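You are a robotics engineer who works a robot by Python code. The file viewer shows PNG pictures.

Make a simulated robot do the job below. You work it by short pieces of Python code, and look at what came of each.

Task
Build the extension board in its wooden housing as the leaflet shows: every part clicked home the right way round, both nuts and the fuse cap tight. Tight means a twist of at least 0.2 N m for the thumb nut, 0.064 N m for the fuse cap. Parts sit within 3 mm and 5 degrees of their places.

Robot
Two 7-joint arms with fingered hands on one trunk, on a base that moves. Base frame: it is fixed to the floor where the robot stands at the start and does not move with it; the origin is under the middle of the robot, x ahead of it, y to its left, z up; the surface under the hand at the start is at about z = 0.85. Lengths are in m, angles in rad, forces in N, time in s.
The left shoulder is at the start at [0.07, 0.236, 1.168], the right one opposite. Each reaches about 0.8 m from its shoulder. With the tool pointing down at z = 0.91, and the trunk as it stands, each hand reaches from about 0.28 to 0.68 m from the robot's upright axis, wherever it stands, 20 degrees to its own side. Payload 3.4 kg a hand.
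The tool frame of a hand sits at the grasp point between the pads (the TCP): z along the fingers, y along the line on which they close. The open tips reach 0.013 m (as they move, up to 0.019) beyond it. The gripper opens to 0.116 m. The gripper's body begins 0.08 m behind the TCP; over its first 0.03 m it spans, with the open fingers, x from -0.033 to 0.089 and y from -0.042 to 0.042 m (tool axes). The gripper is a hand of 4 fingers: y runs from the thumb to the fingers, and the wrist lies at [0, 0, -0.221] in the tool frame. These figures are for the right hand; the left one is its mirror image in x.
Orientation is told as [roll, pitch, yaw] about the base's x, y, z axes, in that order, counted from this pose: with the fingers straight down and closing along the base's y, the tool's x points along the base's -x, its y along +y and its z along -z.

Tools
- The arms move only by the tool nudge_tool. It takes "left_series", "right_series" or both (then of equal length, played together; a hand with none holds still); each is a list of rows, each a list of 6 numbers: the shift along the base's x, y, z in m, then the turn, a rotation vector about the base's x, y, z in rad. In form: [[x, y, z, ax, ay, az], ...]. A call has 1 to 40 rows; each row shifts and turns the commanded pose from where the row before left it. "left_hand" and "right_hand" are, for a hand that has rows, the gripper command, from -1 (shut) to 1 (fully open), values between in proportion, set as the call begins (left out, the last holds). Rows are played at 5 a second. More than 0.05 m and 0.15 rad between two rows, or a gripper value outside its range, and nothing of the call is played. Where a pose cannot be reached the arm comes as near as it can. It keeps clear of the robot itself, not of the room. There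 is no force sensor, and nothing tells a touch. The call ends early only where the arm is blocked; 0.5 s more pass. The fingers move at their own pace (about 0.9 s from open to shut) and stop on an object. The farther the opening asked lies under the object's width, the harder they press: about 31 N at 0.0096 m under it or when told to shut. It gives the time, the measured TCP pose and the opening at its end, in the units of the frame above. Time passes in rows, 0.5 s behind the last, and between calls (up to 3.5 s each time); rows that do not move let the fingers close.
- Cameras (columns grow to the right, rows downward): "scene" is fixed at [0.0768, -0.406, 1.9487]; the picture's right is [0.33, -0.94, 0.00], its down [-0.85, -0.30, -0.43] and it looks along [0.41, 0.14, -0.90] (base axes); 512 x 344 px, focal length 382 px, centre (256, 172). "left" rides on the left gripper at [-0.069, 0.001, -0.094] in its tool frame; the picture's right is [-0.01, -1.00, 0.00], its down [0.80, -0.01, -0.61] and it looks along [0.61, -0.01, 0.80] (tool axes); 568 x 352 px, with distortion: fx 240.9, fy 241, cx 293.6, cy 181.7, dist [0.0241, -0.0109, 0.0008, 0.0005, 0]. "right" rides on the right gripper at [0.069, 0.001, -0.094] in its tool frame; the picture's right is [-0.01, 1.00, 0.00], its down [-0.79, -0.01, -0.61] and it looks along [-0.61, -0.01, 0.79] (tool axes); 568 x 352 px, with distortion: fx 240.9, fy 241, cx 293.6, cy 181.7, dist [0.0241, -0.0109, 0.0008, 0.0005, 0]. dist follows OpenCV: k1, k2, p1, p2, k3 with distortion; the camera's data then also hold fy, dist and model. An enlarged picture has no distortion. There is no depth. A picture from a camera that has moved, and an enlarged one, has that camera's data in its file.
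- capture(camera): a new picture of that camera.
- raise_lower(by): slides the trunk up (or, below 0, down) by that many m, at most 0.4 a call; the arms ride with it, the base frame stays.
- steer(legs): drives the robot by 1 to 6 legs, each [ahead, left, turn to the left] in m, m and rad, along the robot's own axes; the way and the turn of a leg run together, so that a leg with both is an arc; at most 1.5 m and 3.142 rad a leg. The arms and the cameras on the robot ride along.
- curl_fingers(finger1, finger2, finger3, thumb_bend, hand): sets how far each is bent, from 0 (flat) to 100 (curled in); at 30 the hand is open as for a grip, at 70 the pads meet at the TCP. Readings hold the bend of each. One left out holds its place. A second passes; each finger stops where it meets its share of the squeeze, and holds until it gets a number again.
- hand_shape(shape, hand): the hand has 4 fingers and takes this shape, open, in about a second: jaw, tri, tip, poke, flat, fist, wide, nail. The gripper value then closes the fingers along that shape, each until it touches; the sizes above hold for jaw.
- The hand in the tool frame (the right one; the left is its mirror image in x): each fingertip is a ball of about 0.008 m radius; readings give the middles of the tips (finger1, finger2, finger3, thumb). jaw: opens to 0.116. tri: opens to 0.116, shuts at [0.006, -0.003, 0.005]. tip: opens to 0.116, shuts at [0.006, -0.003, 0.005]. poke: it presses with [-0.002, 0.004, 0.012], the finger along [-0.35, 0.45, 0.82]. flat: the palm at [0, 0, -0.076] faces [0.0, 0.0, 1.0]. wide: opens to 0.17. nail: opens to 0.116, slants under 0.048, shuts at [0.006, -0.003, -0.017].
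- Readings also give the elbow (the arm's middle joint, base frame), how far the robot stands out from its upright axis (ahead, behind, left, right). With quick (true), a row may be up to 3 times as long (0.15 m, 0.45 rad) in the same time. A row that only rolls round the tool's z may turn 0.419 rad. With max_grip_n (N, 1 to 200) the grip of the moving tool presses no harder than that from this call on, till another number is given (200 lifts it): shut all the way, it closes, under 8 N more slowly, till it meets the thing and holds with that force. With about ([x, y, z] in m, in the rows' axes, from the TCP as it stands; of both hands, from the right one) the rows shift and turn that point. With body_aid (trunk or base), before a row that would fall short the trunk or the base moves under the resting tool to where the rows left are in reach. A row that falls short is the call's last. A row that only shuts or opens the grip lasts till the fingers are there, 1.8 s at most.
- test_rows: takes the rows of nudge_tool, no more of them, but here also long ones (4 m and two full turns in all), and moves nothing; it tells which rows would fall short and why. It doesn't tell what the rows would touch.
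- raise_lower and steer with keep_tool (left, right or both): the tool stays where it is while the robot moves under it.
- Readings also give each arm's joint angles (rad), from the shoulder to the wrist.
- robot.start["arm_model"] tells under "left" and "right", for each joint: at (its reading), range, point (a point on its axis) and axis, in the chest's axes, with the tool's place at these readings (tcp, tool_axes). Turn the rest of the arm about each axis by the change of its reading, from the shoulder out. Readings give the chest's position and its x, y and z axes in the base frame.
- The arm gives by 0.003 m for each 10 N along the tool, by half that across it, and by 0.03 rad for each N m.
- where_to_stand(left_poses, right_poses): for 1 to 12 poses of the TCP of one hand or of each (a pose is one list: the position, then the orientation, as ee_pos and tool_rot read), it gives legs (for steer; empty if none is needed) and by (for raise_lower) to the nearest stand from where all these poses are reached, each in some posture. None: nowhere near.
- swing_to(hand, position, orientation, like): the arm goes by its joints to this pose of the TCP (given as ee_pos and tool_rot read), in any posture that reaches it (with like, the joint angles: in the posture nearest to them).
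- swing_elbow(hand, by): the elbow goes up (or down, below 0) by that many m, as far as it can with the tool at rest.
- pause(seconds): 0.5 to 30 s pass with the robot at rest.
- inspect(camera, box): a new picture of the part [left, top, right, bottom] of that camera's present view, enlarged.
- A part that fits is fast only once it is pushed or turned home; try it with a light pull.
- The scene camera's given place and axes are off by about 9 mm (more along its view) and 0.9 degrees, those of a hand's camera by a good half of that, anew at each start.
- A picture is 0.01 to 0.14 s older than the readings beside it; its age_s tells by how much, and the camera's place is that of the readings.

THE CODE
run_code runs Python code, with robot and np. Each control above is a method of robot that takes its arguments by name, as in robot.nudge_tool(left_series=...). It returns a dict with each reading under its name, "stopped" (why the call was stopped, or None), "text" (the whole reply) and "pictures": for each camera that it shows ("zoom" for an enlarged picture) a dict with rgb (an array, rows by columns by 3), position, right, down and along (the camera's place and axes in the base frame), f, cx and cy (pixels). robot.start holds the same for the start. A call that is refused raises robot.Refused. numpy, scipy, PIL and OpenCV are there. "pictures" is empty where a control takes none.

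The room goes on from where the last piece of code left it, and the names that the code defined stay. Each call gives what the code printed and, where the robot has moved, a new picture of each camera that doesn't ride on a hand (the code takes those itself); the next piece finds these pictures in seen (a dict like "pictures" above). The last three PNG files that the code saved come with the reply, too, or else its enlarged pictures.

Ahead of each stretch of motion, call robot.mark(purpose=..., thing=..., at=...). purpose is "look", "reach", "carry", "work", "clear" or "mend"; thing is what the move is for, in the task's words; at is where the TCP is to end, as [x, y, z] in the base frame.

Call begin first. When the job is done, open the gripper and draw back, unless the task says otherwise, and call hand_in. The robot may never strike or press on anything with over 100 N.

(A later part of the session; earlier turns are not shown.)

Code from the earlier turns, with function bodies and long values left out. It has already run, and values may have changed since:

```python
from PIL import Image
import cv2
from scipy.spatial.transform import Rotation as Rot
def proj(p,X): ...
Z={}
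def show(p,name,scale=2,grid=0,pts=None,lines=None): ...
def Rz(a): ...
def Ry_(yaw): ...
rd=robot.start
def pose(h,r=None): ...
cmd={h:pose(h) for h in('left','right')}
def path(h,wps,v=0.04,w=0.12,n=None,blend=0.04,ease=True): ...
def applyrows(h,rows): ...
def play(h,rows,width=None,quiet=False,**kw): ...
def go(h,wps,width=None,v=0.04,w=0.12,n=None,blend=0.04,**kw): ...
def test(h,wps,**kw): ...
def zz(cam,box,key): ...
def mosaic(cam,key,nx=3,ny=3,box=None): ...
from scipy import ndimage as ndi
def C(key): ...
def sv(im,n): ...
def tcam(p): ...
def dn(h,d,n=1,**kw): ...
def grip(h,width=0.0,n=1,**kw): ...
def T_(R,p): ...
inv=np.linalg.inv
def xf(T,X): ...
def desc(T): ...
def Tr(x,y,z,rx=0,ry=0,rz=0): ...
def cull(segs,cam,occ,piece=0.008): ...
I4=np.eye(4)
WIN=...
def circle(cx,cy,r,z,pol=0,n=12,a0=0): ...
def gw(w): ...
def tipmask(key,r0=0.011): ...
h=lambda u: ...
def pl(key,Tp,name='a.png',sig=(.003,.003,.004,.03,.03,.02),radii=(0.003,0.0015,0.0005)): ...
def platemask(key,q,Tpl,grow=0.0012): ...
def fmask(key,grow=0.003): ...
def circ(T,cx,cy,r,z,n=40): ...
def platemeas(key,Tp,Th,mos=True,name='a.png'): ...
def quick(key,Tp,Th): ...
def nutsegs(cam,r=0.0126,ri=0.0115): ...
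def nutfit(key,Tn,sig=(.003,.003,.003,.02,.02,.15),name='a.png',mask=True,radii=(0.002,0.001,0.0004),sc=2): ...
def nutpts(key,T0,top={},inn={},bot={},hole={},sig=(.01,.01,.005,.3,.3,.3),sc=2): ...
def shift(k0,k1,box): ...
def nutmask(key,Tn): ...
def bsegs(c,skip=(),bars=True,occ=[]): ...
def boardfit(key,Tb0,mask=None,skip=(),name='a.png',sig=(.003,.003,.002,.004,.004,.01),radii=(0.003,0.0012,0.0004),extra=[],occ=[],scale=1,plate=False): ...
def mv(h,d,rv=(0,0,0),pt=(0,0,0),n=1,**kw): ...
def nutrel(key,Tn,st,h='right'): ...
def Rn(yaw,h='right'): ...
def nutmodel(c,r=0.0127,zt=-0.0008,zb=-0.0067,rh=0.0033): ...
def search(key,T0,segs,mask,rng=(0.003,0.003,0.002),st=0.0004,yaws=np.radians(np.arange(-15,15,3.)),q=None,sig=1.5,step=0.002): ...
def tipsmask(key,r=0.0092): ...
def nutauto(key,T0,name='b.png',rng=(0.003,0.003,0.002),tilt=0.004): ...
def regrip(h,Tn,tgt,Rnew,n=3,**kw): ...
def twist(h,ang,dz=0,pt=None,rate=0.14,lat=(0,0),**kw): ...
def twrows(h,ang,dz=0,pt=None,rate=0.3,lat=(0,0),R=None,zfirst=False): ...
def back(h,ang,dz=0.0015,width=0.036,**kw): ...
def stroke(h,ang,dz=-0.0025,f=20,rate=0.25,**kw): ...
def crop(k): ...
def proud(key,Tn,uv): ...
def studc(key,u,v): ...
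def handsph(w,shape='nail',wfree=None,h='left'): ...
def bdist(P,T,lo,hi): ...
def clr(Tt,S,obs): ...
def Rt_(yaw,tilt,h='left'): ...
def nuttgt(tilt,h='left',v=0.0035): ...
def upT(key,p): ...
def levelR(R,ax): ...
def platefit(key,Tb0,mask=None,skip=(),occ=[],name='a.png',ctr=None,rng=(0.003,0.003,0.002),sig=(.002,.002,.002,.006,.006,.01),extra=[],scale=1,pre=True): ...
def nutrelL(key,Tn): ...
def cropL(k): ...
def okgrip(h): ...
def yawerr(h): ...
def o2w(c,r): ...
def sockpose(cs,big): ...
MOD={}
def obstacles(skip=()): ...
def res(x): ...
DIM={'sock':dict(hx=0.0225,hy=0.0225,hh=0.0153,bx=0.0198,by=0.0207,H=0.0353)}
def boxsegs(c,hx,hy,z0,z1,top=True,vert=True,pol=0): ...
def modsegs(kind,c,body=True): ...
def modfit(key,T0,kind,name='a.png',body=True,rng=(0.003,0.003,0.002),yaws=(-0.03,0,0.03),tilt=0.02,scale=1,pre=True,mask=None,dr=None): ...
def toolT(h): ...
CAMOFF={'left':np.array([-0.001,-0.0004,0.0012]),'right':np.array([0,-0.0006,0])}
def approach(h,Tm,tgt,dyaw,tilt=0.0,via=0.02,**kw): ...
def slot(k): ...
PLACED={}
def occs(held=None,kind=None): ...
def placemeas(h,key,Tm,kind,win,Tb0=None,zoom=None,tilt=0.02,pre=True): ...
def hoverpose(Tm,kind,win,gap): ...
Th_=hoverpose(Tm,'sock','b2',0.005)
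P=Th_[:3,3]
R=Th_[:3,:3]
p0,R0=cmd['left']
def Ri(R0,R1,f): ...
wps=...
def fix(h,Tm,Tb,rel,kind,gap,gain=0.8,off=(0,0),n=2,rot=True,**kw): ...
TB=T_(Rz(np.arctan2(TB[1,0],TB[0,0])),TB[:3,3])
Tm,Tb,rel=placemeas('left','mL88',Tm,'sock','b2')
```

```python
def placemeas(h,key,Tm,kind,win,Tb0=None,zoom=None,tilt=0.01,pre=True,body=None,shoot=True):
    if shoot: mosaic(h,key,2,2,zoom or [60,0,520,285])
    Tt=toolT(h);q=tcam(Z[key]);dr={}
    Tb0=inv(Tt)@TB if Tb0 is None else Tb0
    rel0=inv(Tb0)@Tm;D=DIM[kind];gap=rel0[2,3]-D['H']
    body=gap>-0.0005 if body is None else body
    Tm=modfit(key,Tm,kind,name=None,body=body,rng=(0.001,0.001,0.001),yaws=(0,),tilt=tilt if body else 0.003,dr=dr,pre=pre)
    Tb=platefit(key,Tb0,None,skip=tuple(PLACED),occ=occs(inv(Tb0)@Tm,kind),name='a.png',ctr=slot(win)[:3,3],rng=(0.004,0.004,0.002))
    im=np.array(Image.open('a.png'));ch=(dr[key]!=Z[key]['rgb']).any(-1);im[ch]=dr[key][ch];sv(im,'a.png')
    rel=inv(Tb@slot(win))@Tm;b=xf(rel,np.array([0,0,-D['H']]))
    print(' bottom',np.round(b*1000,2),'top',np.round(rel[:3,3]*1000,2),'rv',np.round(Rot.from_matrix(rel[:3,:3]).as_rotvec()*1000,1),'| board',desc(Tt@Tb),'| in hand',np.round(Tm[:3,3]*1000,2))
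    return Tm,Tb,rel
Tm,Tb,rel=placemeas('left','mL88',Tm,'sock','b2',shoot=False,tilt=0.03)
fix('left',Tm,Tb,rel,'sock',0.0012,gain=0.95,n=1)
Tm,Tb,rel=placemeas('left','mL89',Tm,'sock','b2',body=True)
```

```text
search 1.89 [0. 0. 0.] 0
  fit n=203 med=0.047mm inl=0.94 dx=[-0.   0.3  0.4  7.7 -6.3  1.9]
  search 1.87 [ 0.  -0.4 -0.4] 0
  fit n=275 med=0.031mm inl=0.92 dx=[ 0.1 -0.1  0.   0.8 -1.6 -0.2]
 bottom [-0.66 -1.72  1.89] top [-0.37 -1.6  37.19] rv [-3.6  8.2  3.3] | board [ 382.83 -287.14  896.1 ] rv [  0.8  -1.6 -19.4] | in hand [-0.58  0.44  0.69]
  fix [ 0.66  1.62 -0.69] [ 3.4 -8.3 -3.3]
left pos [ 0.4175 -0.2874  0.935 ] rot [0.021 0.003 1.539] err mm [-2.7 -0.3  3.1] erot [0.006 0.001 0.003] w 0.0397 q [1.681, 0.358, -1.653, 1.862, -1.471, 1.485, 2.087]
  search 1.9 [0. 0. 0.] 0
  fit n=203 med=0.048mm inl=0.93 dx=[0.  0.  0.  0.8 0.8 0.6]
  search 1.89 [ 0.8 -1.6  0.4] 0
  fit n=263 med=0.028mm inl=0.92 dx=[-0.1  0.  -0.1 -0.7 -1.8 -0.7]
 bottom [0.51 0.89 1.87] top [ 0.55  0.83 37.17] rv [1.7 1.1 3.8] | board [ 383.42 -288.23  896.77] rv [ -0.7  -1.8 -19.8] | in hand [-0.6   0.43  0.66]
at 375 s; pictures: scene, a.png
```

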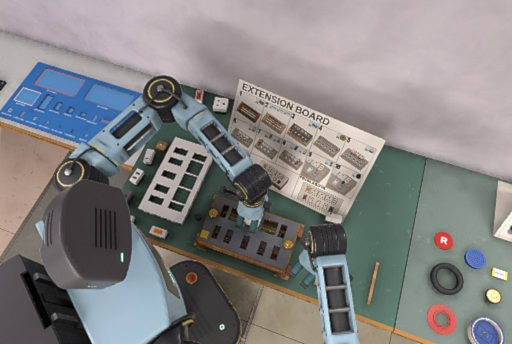

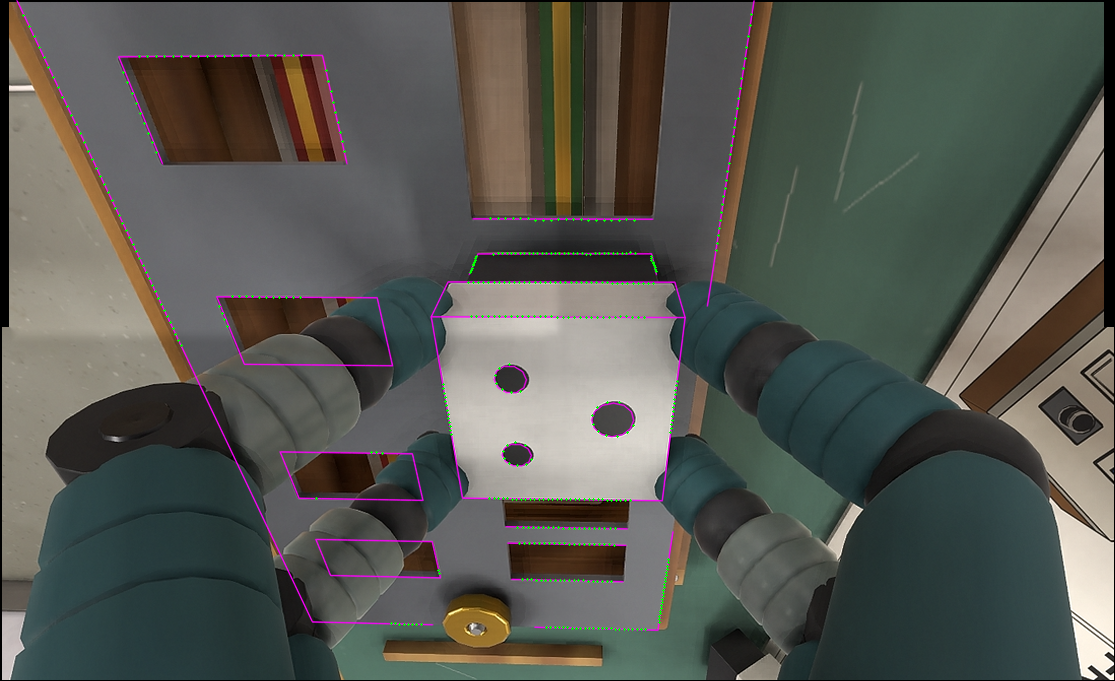

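```python
play('left',[[-0.0003,-0.0006,-0.0015,0,0,-0.003],[0,0,-0.0025,0,0,0]])
Tm,Tb,rel=placemeas('left','mL90',Tm,'sock','b2',body=False)
zz('left',[235,90,350,160],'t');show(Z['t'],'b.png',2)
```

```text
left pos [ 0.4177 -0.2881  0.9287] rot [0.021 0.003 1.537] err mm [-2.2 -0.4  0.8] erot [0.006 0.001 0.004] w 0.0397 q [1.672, 0.354, -1.66, 1.859, -1.48, 1.477, 2.086]
  search 1.92 [ 0.  -0.5 -1. ] 0
  fit n=151 med=0.045mm inl=0.93 dx=[-0.   0.3  0.7 -6.1  1.   0.1]
  search 1.9 [ 0.4 -1.2 -0.8] 0
  fit n=279 med=0.034mm inl=0.90 dx=[ 0.2 -0.4  0.   0.9 -0.4 -1.6]
 bottom [ 0.44 -0.03 -3.04] top [ 0.49  0.1  32.26] rv [-3.8  1.5  3.9] | board [ 383.23 -288.21  895.7 ] rv [  0.9  -0.4 -20.8] | in hand [-0.37  0.45  0.98]
at 376 s; pictures: scene, a.png, b.png
```

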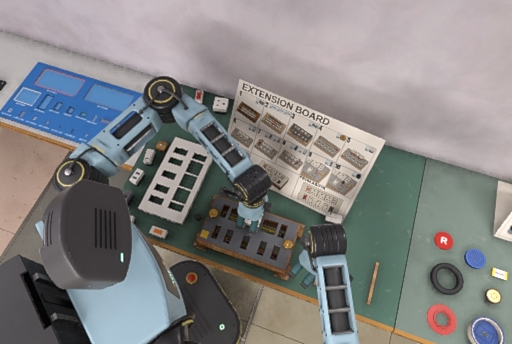

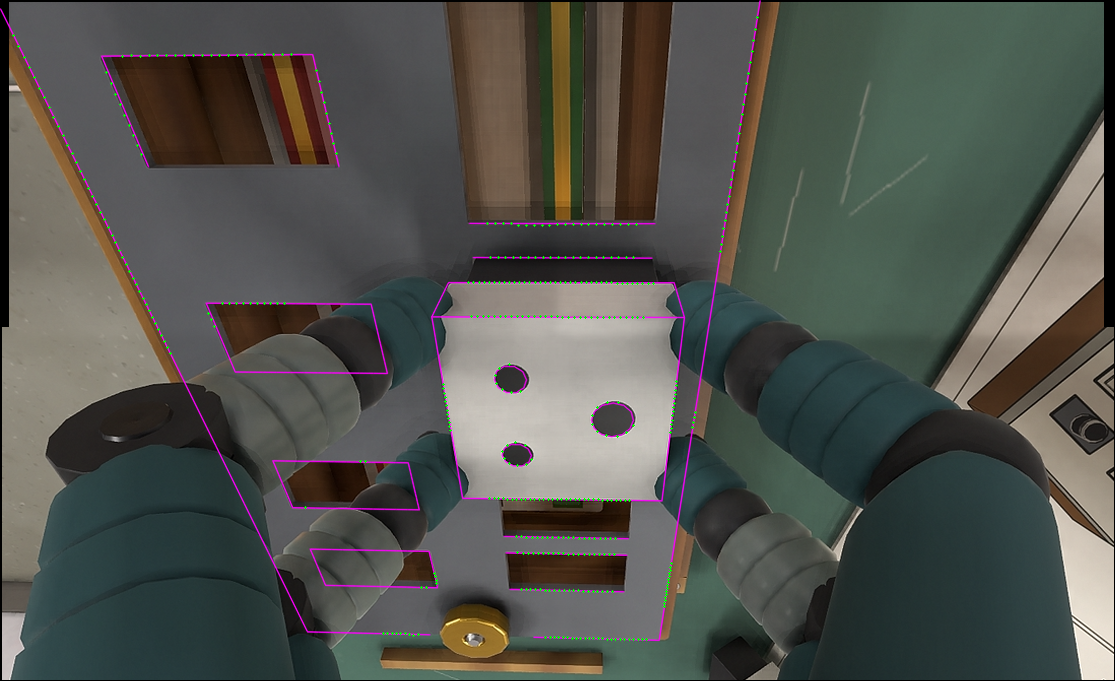

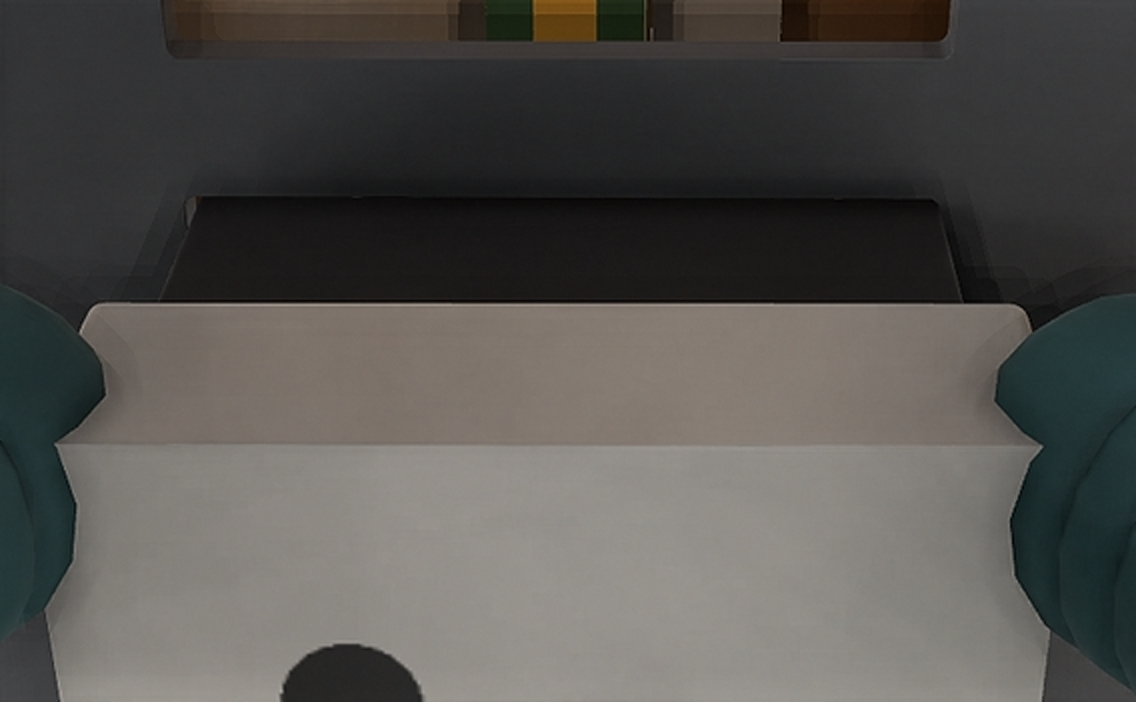

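```python
play('left',[[-0.0002,0,-0.004,0,0,0],[0,0,-0.006,0,0,0],[0,0,-0.005,0,0,0],[0,0,-0.002,0,0,0]])
Tm,Tb,rel=placemeas('left','mL91',Tm,'sock','b2',body=False)
zz('left',[235,90,350,160],'g0');show(Z['g0'],'b.png',2)
```

```text
left pos [ 0.4169 -0.2879  0.9134] rot [0.021 0.003 1.537] err mm [-2.8 -0.2  2.5] erot [0.006 0.001 0.004] w 0.0397 q [1.646, 0.354, -1.686, 1.859, -1.513, 1.45, 2.087]
  search 1.93 [ 0.  -0.5 -1. ] 0
  fit n=143 med=0.026mm inl=0.93 dx=[-0.1  0.4  0.9 -2.9  0.6 -1.4]
  search 1.89 [ 0.  -1.2 -1.2] 0
  fit n=205 med=0.044mm inl=0.93 dx=[0.1 0.3 0.5 4.3 1.2 0.2]
 bottom [  0.38  -0.37 -19.93] top [ 0.41  0.04 15.36] rv [-11.8   0.8   1. ] | board [ 382.75 -287.55  895.86] rv [  4.3   1.2 -19. ] | in hand [-0.23  0.57  1.06]
at 377 s; pictures: scene, a.png, b.png
```

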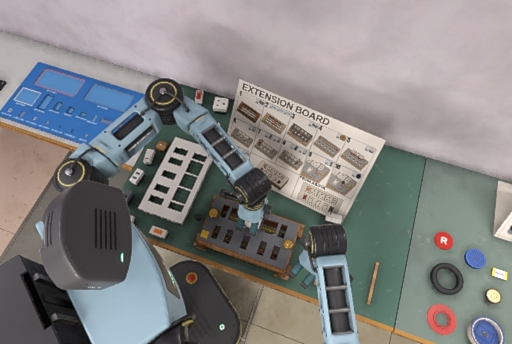

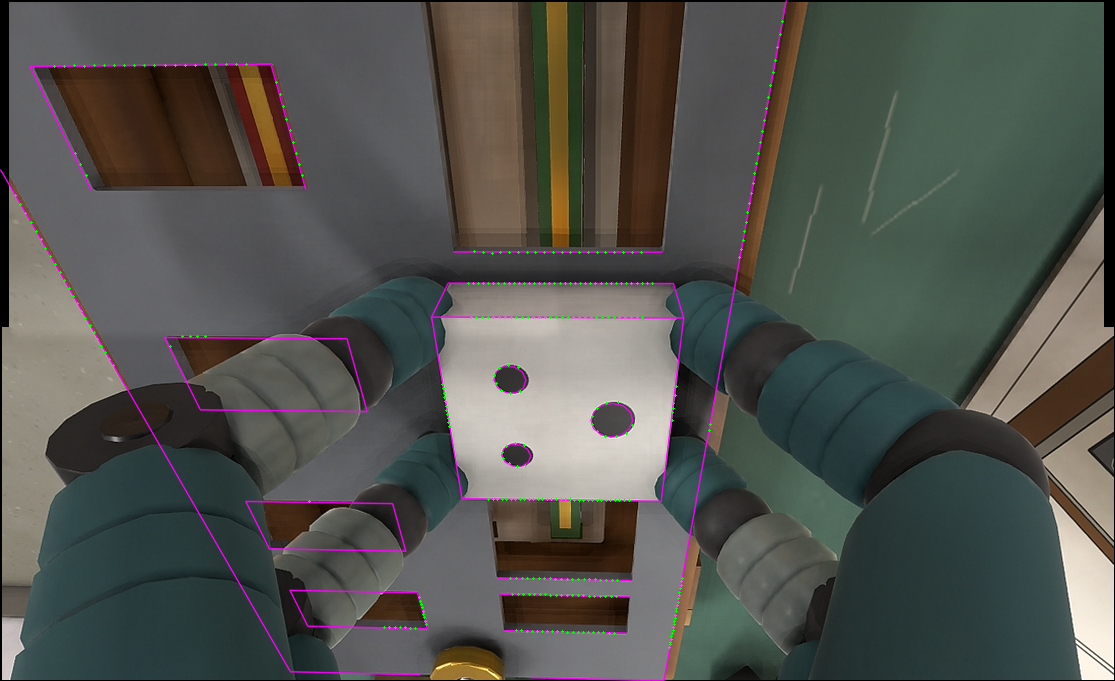

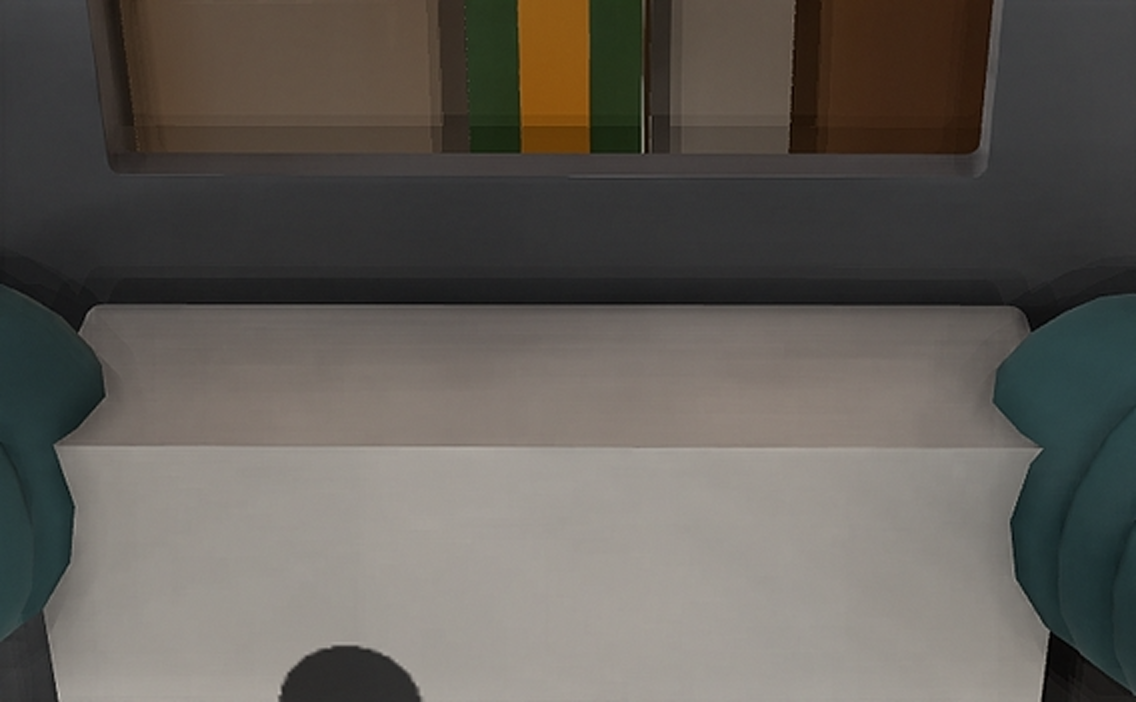

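```python
robot.mark(purpose='work',thing='socket',at=[0.417,-0.288,0.912])
dn('left',[0,0,-0.009],n=3);print(rd['left_fingertips'])
zz('left',[235,90,350,160],'g1')
def gapshow(ks,box=(0,40,568,260)): sv(np.vstack([cv2.resize(Z[k]['rgb'][box[1]:box[3],box[0]:box[2]],None,fx=1.6,fy=1.6,interpolation=cv2.INTER_CUBIC) for k in ks]),'b.png')
def prof(k,u0=230,u1=330):
    g=Z[k]['rgb'][:,u0:u1].astype(float).mean((1,2));d=np.abs(np.gradient(ndi.gaussian_filter1d(g,0.8)));pk=[i for i in range(3,len(d)-3) if d[i]>1.2 and d[i]==d[i-3:i+4].max()]
    return [round(float((d[i-2:i+3]*np.arange(i-2,i+3)).sum()/d[i-2:i+3].sum()),1) for i in pk]
gapshow(['g0','g1']);print(prof('g0',380,420),prof('g1',380,420))
```

```text
left pos [ 0.4174 -0.2869  0.9113] rot [0.017 0.008 1.534] err mm [-2.3  0.8  9.4] erot [ 0.001 -0.002  0.002] w 0.0399 q [1.66, 0.353, -1.707, 1.857, -1.51, 1.429, 2.082]
[[-0.0185, 0.0282, 0.0036], [0.0185, 0.0271, 0.0042], [0.0189, -0.0259, 0.0035], [-0.0189, -0.0244, 0.0025]]
[56.9, 62.5, 76.4, 88.1, 132.2, 139.0, 152.3, 178.8, 193.8, 223.2] [59.9, 65.8, 78.8, 91.2, 143.2, 147.8, 155.4, 228.9]
at 378 s; pictures: scene, b.png
```

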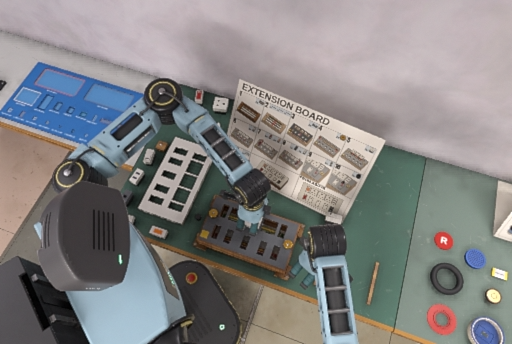

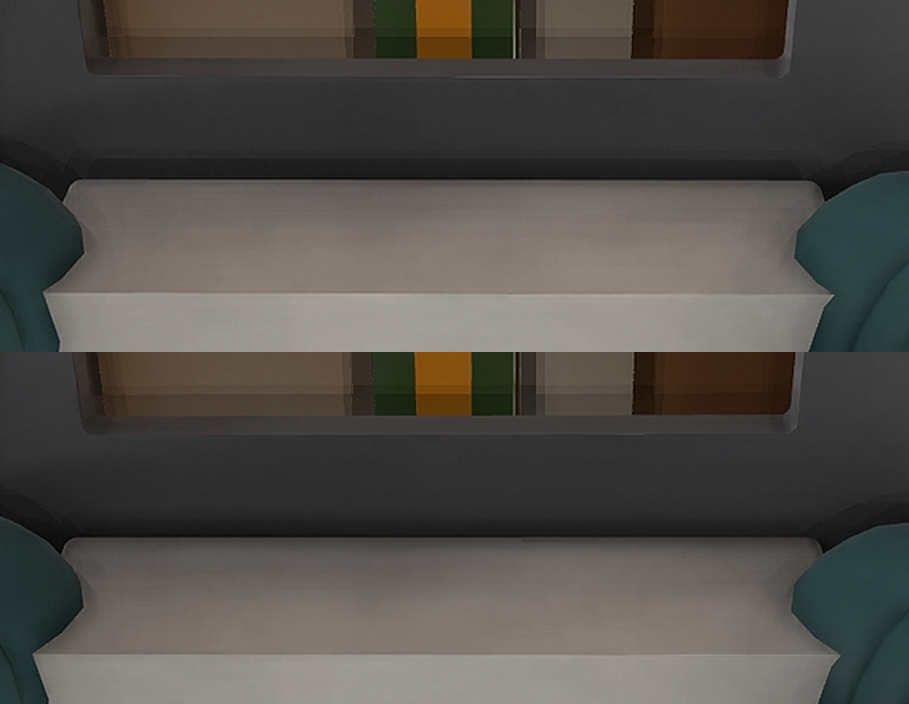

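```python
dn('left',[0,0,0.0115],n=3);print(rd['left_fingertips'])
zz('left',[235,90,350,160],'g2');gapshow(['g1','g2']);print(prof('g2',380,420))
Tm,Tb,rel=placemeas('left','mL92',Tm,'sock','b2',body=False)
```

```text
left pos [ 0.4177 -0.287   0.9118] rot [0.021 0.003 1.534] err mm [-2.   0.7 -1.6] erot [0.006 0.001 0.001] w 0.0397 q [1.665, 0.353, -1.703, 1.862, -1.501, 1.435, 2.086]
[[-0.0185, 0.0282, 0.0036], [0.0185, 0.0271, 0.0042], [0.0189, -0.0259, 0.0035], [-0.0189, -0.0244, 0.0025]]
[57.0, 62.3, 76.3, 88.1, 140.1, 152.3, 157.2, 167.9, 223.8]
  search 1.93 [0. 0. 0.] 0
  fit n=143 med=0.018mm inl=0.87 dx=[-0.3 -0.1 -0.2  0.7 -0.2  1.2]
  search 1.88 [1.2 0.  0. ] 0
  fit n=210 med=0.047mm inl=0.86 dx=[ 0.  -0.2 -0.2  3.8  2.7  0.2]
 bottom [ -0.01  -0.72 -20.91] top [-0.1  -0.38 14.39] rv [-9.6 -2.5 -0.6] | board [ 383.93 -286.87  896.41] rv [  3.8   2.7 -19. ] | in hand [-0.09  0.83  1.27]
at 379 s; pictures: scene, b.png, a.png
```

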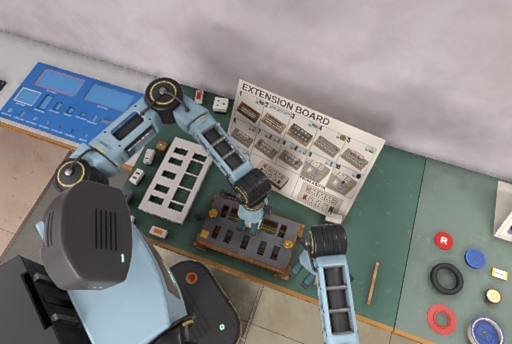

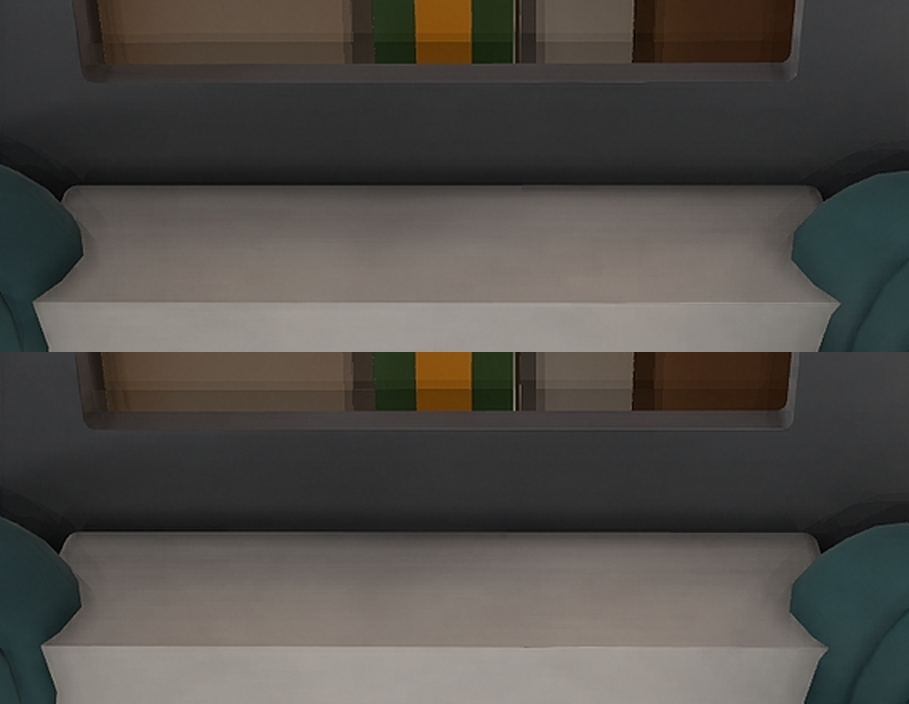

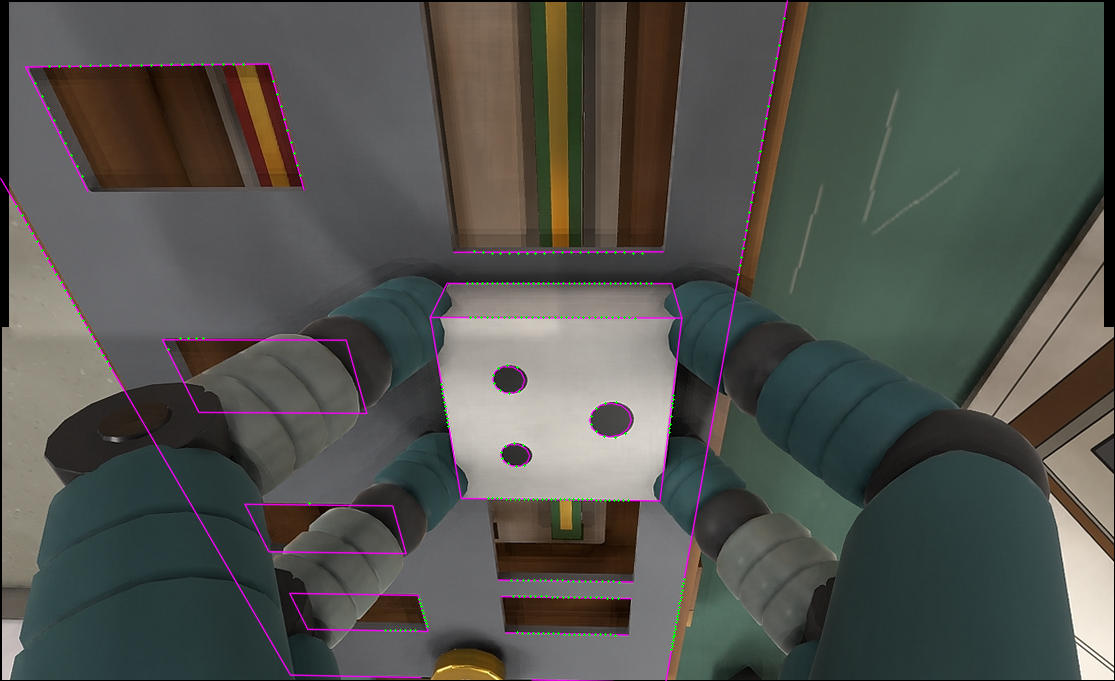

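```python
PLACED['b2']=('sock',slot('b2')@Tr(0,0,0.0148));del MOD['sA']
def leave(h,wps,width,back=-0.003,first=0.02,**kw):
    """take the pull off, open, rise straight and flow on along wps"""
    p,R=cmd[h];rows=[[0,0,back,0,0,0],[0,0,0.001,0,0,0]];applyrows(h,rows)
    r2=path(h,[(p+[0,0,first],None)]+wps,**{'v':0.04,'blend':0.03,**kw});cmd[h]=(p,R);rows+=r2
    r=play(h,rows[:40],width=width)
    if len(rows)>40: r=play(h,rows[40:])
    return r
T=MOD['sC'];a=np.arctan2(T[1,0],T[0,0]);Rg=Ry_(a+np.pi/2);P=T[:3,3]+[0,0,0.04];R0=cmd['left'][1]
robot.mark(purpose='clear',thing='socket',at=[0.42,-0.28,0.96])
play('left',[[0,0,-0.003,0,0,0],[0,0,0.001,0,0,0],[0,0,0.008,0,0,0],[0,0.003,0.018,0,0,0]],width=0.06,quiet=True)
robot.mark(purpose='reach',thing='socket',at=[float(x) for x in T[:3,3]+[0,0,0.003]])
go('left',[(np.array([0.45,-0.16,0.96]),Ri(R0,Rg,0.3)),(np.array([0.56,-0.04,0.955]),Ri(R0,Rg,0.7)),(P+[-0.01,0.005,0.015],Rg),(P,Rg)],v=0.04,blend=0.04)
def pickmeas(h,key,W,kind,box=None,rng=(0.004,0.004,0.002),**kw):
    q=C('_') if False else None
    Tt=toolT(h);Tm=inv(Tt)@W;qq=tcam(Z['_']);uv=proj(qq,xf(Tm,np.array([[0,0,-0.012]])))[0];d=np.linalg.norm(Tm[:3,3]-qq['position']);w=int(241*0.052/d)
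    u0=int(np.clip(uv[0]-w,0,568-2*w));hh_=int(w*0.62);v0=int(np.clip(uv[1]-hh_,0,352-2*hh_))
    zz(h,box or [u0,v0,u0+2*w,v0+2*hh_],key);Tm=modfit(key,Tm,kind,**{'tilt':0.003,'scale':2,'rng':rng,'yaws':(-0.06,-0.03,0,0.03,0.06),**kw});print(' in tool',np.round(Tm[:3,3]*1000,2),'world',desc(Tt@Tm));return Tm
Tm=pickmeas('left','L93',T,'sock')
```

```text
left pos [ 0.6737 -0.0663  0.9224] rot [ 0.001 -0.003  2.162] err mm [-1.2 -1.2  0.4] erot [ 0.002  0.003 -0.002] w 0.0596 q [1.653, 1.194, -1.682, 1.805, -1.55, 1.531, 1.824]
  search 1.72 [-2.   1.5  1. ] 0
  fit n=271 med=0.057mm inl=0.81 dx=[-0.2  0.3  0.1 -9.1  0.2  7.1]
 in tool [-2.28  0.   40.  ] world [672.04 -64.79 883.09] rv [ -8.9  -2.5 600.6]
at 384 s; pictures: scene, a.png
```

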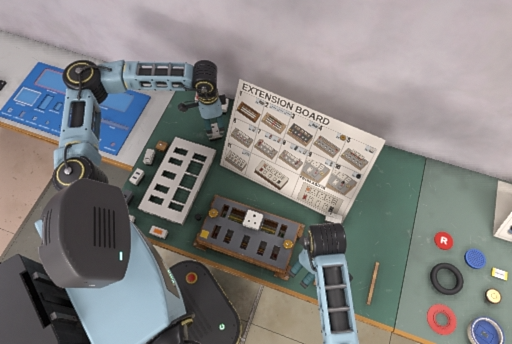

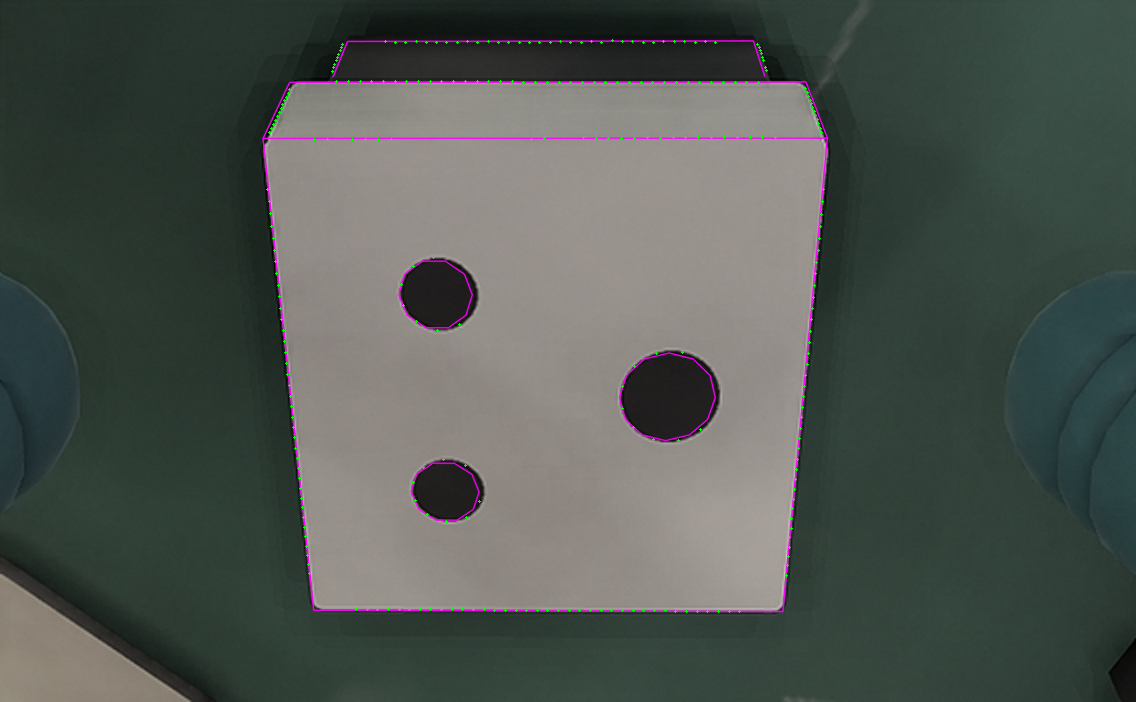

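```python
def modsegs(kind,c,body=True):
    D=DIM[kind];s=boxsegs(c,D['hx'],D['hy'],-D['hh'],0,vert=False)
    if body: s+=cull(boxsegs(c,D['bx'],D['by'],-D['H'],-D['hh'],top=False),c,[(I4,(-D['hx'],-D['hy'],-D['hh']),(D['hx'],D['hy'],0))],piece=0.004)
    if kind=='sock': s+=circle(0.0107,0,0.0044,0.0003,-1,12)+circle(-0.0091,0.00945,0.00335,0.0003,-1,10)+circle(-0.0091,-0.00945,0.00335,0.0003,-1,10)
    if 'top' in D: s=cull(s,c,D['occ'],piece=0.004)+D['top'](c)
    return s
def grab(h,key,Tm,kind,tgt,f=30,tol=(0.0022,0.004,0.0014),lift=0.025,thing='socket',at=None,box=None):
    box=box or ([170,90,420,245] if h=='left' else [165,75,415,230])
    zz(h,box,key+'a');Tm=modfit(key+'a',Tm,kind,tilt=0.003,scale=2,name='b.png');e=Tm[:3,3]-np.array(tgt)-CAMOFF[h];print(' off',np.round(e*1000,1))
    if np.abs(e).max()>0.007: print('too far off');return None
    if (np.abs(e)>tol).any():
        W=toolT(h)@Tm;mv(h,cmd[h][1]@e*0.8);Tm=inv(toolT(h))@W
    grip(h,0.0,max_grip_n=f,quiet=True);print(rd[h+'_fingertips'])
    robot.mark(purpose='carry',thing=thing,at=[float(x) for x in at])
    play(h,[[0,0,lift*k,0,0,0] for k in(0.16,0.36,0.48)])
    zz(h,box,key);Tm=modfit(key,Tm,kind,scale=2);print(' in hand',desc(Tm),rd[h+'_fingertips']);return Tm
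TG=[0,0,0.0002]
Tm=approach('left',Tm,TG,np.pi/2,via=0)
Tm=grab('left','L94',Tm,'sock',TG,at=xf(TB@slot('b1'),np.array([0,0,0.016])))
```

```text
move [ -1.1   0.9 -38.6]
left pos [ 0.6729 -0.0644  0.885 ] rot [ 0.001 -0.003  2.169] err mm [-0.8 -0.3  1.6] erot [ 0.002  0.003 -0.002] w 0.0596 q [1.611, 1.194, -1.717, 1.806, -1.583, 1.464, 1.836]
  search 1.76 [ 1.  -1.  -0.5] 0
  fit n=268 med=0.030mm inl=0.90 dx=[ 0.3  0.5  0.7 12.2  0.2 -4.1]
 off [ 0.2 -0.4  1. ]
[[-0.0192, 0.028, 0.0044], [0.02, 0.0288, 0.0051], [0.0197, -0.0279, 0.0037], [-0.0188, -0.0252, 0.0041]]
left pos [ 0.6721 -0.0646  0.911 ] rot [ 0.001 -0.001  2.169] err mm [-1.6 -0.5  2.6] erot [ 0.     0.001 -0.002] w 0.0397 q [1.646, 1.199, -1.684, 1.815, -1.555, 1.524, 1.836]
  search 1.7 [-1.   0.   0.5] 2
  fit n=212 med=0.060mm inl=0.90 dx=[ -0.4   0.1   0.5  12.3 -11.7 -10.1]
 in hand [-0.84  0.58  1.4 ] rv [-2188.7  2229.8     0.2] [[-0.0192, 0.028, 0.0044], [0.02, 0.0288, 0.0051], [0.0197, -0.0279, 0.0037], [-0.0188, -0.0252, 0.0041]]
at 388 s; pictures: scene, b.png, a.png
```

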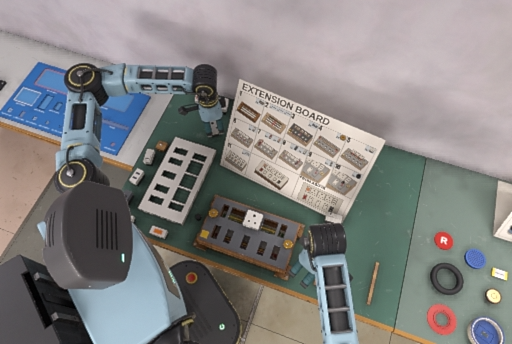

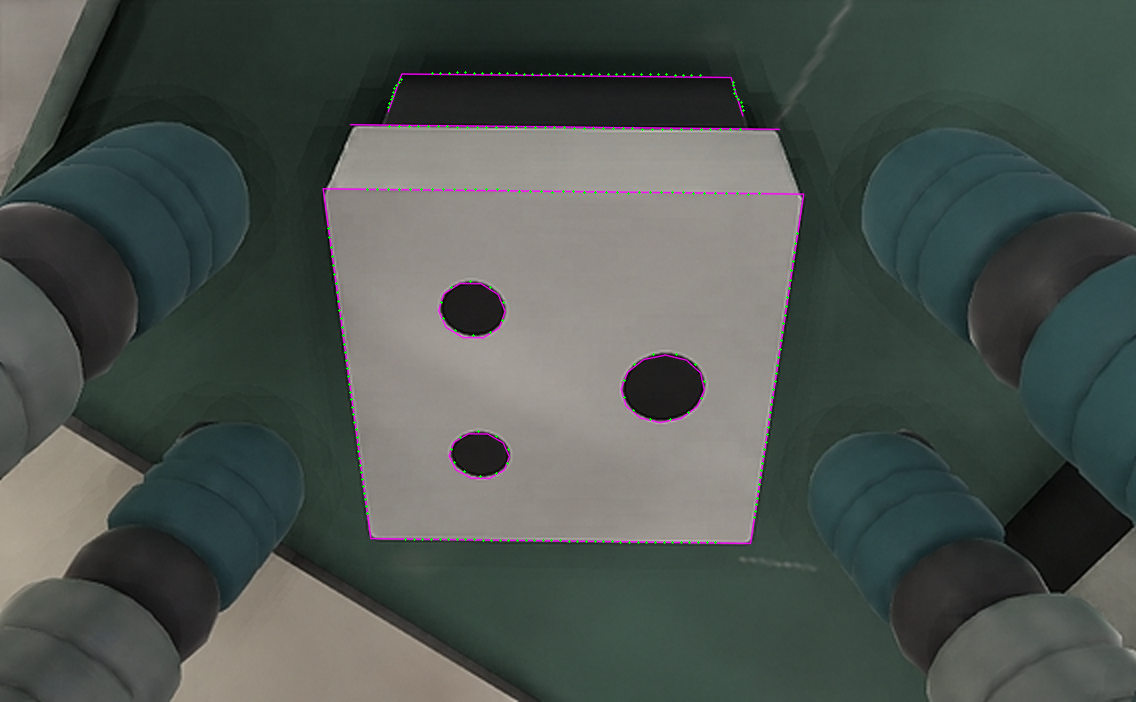

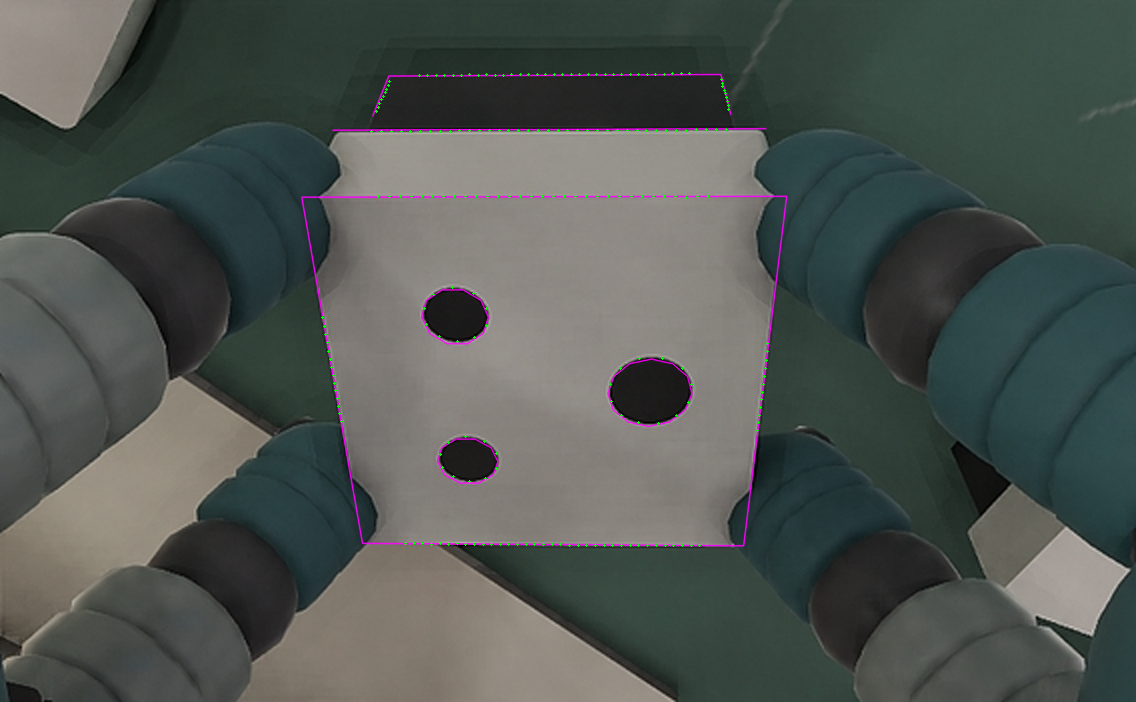

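```python
TB=T_(Rz(-0.0195),[0.3833,-0.2876,0.8962]);ERR=np.array([-0.0027,-0.0003,0.002])
Th_=hoverpose(Tm,'sock','b1',0.0035);P=Th_[:3,3]-ERR;R=Th_[:3,:3];p0,R0=cmd['left']
wps=[(p0+[-0.012,0.018,0.035],R0),(np.array([0.54,-0.03,0.965]),Ri(R0,R,0.4)),(np.array([0.44,-0.15,0.965]),Ri(R0,R,0.85)),(P+[0,0.004,0.02],R),(P,R)]
go('left',wps,v=0.04,blend=0.04)
Tm,Tb,rel=placemeas('left','mL95',Tm,'sock','b1')
```

```text
left pos [ 0.4189 -0.2389  0.9346] rot [0.013 0.009 1.531] err mm [-1.6 -0.1  0.2] erot [ 0.003  0.001 -0.002] w 0.0394 q [1.703, 0.52, -1.634, 2.068, -1.464, 1.504, 2.126]
  search 1.87 [ 0.  -0.5 -0.5] 0
  fit n=212 med=0.050mm inl=0.91 dx=[ 0.1  0.4  0.5 -3.  -4.3  3.7]
  search 1.93 [-0.8 -0.4 -0.4] 0
  fit n=363 med=0.033mm inl=0.87 dx=[ 0.   0.1  0.1 -0.1 -1.   0.1]
 bottom [ 1.55 -0.8   3.37] top [ 1.45 -0.76 38.67] rv [-1.  -2.7  2. ] | board [ 382.51 -287.87  895.88] rv [ -0.1  -1.  -19.4] | in hand [-0.71  0.5   1.41]
at 392 s; pictures: scene, a.png
```

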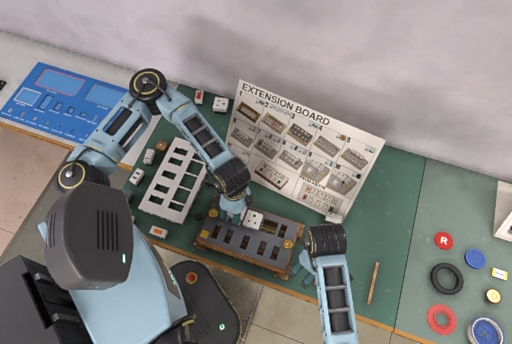

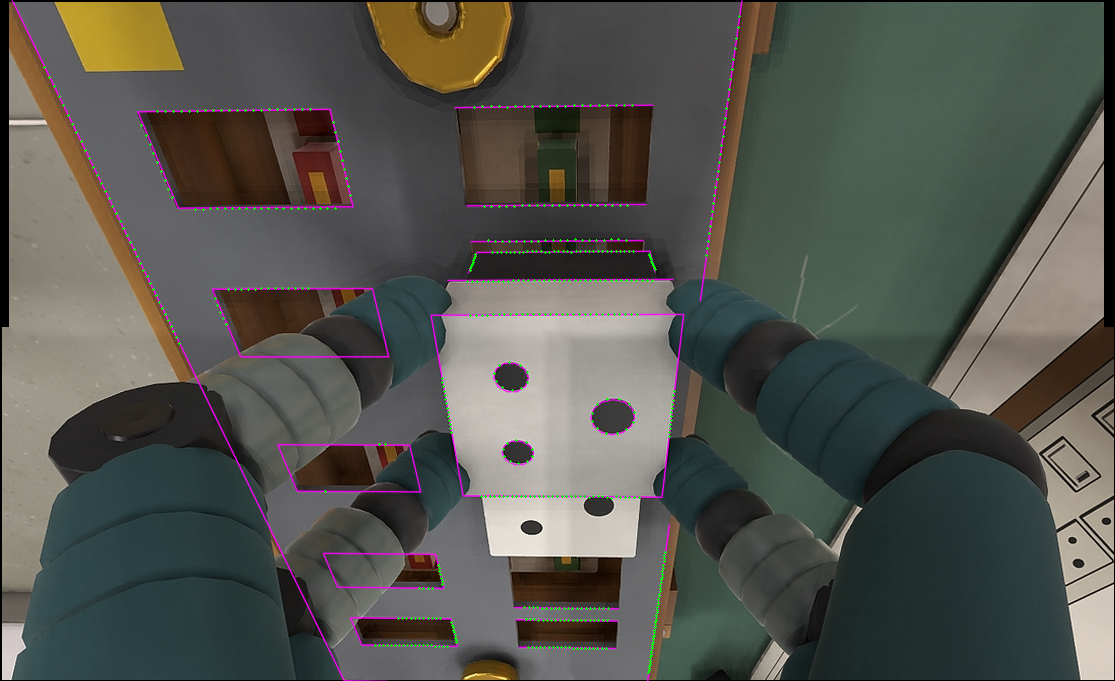

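```python
def enter(h,rel,kind,depth=0.002,gain=0.85):
    H=DIM[kind]['H'];b=xf(rel,np.array([0,0,-H]));d=TB[:3,:3]@np.array([-b[0]*gain,-b[1]*gain,0]);rz=-Rot.from_matrix(rel[:3,:3]).as_rotvec()[2];g=b[2]
    z1=-max(g-0.0018,0);z2=-(g+depth)-z1
    play(h,[[d[0],d[1],z1,0,0,rz],[0,0,z2*0.4,0,0,0],[0,0,z2*0.6,0,0,0]])
enter('left',rel,'sock')
Tm,Tb,rel=placemeas('left','mL96',Tm,'sock','b1',body=False)
```

```text
left pos [ 0.4181 -0.2369  0.9302] rot [0.013 0.009 1.529] err mm [-1.1  1.2  1.2] erot [ 0.003  0.001 -0.002] w 0.0395 q [1.693, 0.524, -1.644, 2.077, -1.48, 1.494, 2.133]
  search 1.86 [0.  0.5 1. ] 0
  fit n=157 med=0.045mm inl=0.92 dx=[ 0.1 -0.7 -1.1 -7.6  0.5  0.7]
  search 1.91 [0.4 0.4 0.4] 0
  fit n=333 med=0.032mm inl=0.91 dx=[-0.1 -0.2 -0.2  0.9 -2.2  0.2]
 bottom [ 0.42  0.05 -2.97] top [ 0.36  0.35 32.33] rv [-8.3 -1.6  2.5] | board [ 383.61 -287.39  896.29] rv [  0.9  -2.3 -19.3] | in hand [-0.52  0.35  1.55]
at 393 s; pictures: scene, a.png
```

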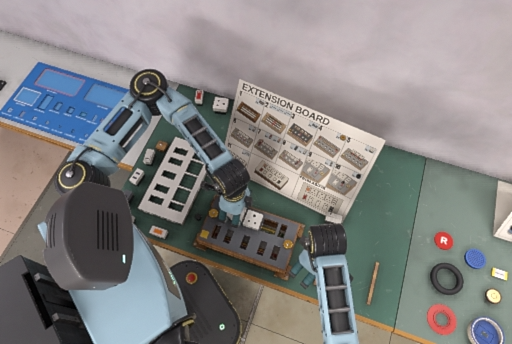

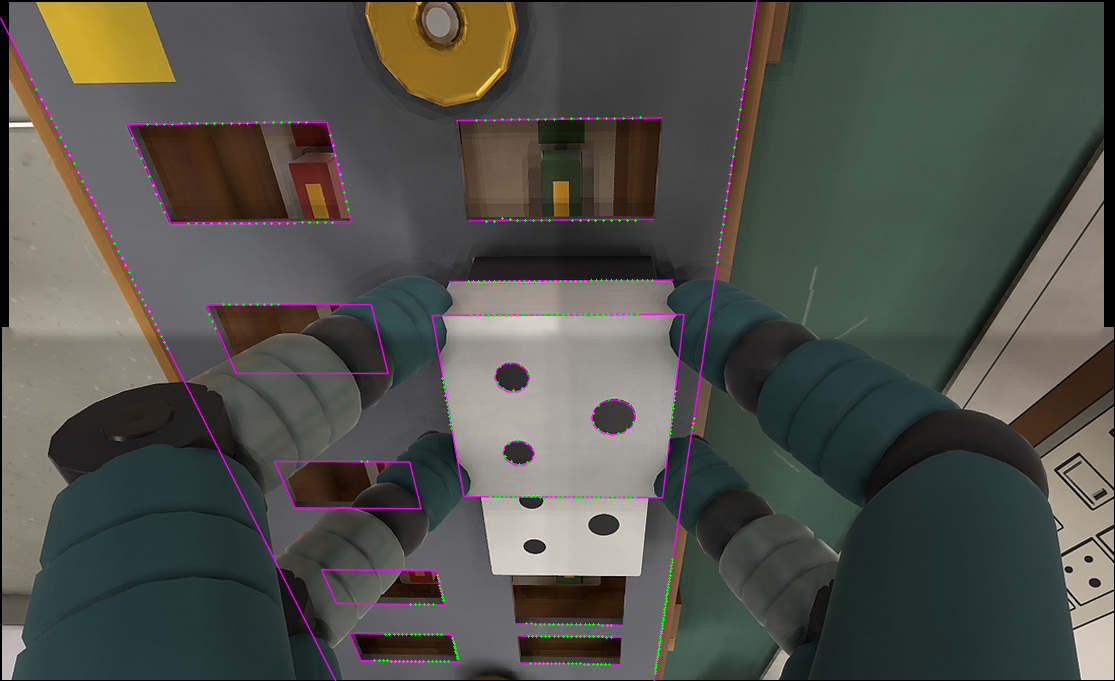

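```python
def home(h,rel,seat=0.0144,press=0.008,pull=0.0035,thing='socket'):
    L=rel[2,3]-seat;P=pose(h)[0];robot.mark(purpose='work',thing=thing,at=[float(P[0]),float(P[1]),float(P[2]-L)])
    e0=(pose(h)[0]-cmd[h][0])[2]
    play(h,[[0,0,-L*k,0,0,0] for k in(0.22,0.33,0.28,0.17)]+[[0,0,-press/3,0,0,0]]*3);e1=(pose(h)[0]-cmd[h][0])[2];z1=pose(h)[0][2]
    dn(h,[0,0,press+pull],n=3);e2=(pose(h)[0]-cmd[h][0])[2];print(' give',np.round(np.array([e0,e1,e2])*1000,1),'rose',round((pose(h)[0][2]-z1)*1000,1))
home('left',rel)
Tm,Tb,rel=placemeas('left','mL97',Tm,'sock','b1',body=False)
```

```text
left pos [ 0.4174 -0.2391  0.9135] rot [0.009 0.01  1.532] err mm [-1.8 -1.  10.4] erot [ 0.002 -0.003  0.001] w 0.04 q [1.66, 0.517, -1.676, 2.075, -1.531, 1.466, 2.138]
left pos [ 0.4186 -0.2371  0.9124] rot [0.013 0.009 1.532] err mm [-0.6  1.  -2.2] erot [0.003 0.001 0.001] w 0.0402 q [1.663, 0.518, -1.67, 2.08, -1.524, 1.47, 2.14]
 give [ 1.2 10.4 -2.2] rose -1.1
  search 1.94 [ 0.  -0.5 -1. ] 0
  fit n=153 med=0.017mm inl=0.89 dx=[ 0.2  0.3  0.8  1.   0.4 -0.6]
  search 1.89 [0. 0. 0.] 0
  fit n=215 med=0.031mm inl=0.91 dx=[-0.1  0.1  0.1  3.7 -1.8  2.7]
 bottom [  0.3   -0.89 -21.31] top [ 0.29 -0.47 13.99] rv [-11.7  -0.5   1.1] | board [ 383.35 -287.56  896.04] rv [  3.6  -1.8 -16.8] | in hand [-0.3   0.12  1.74]
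at 396 s; pictures: scene, a.png
```

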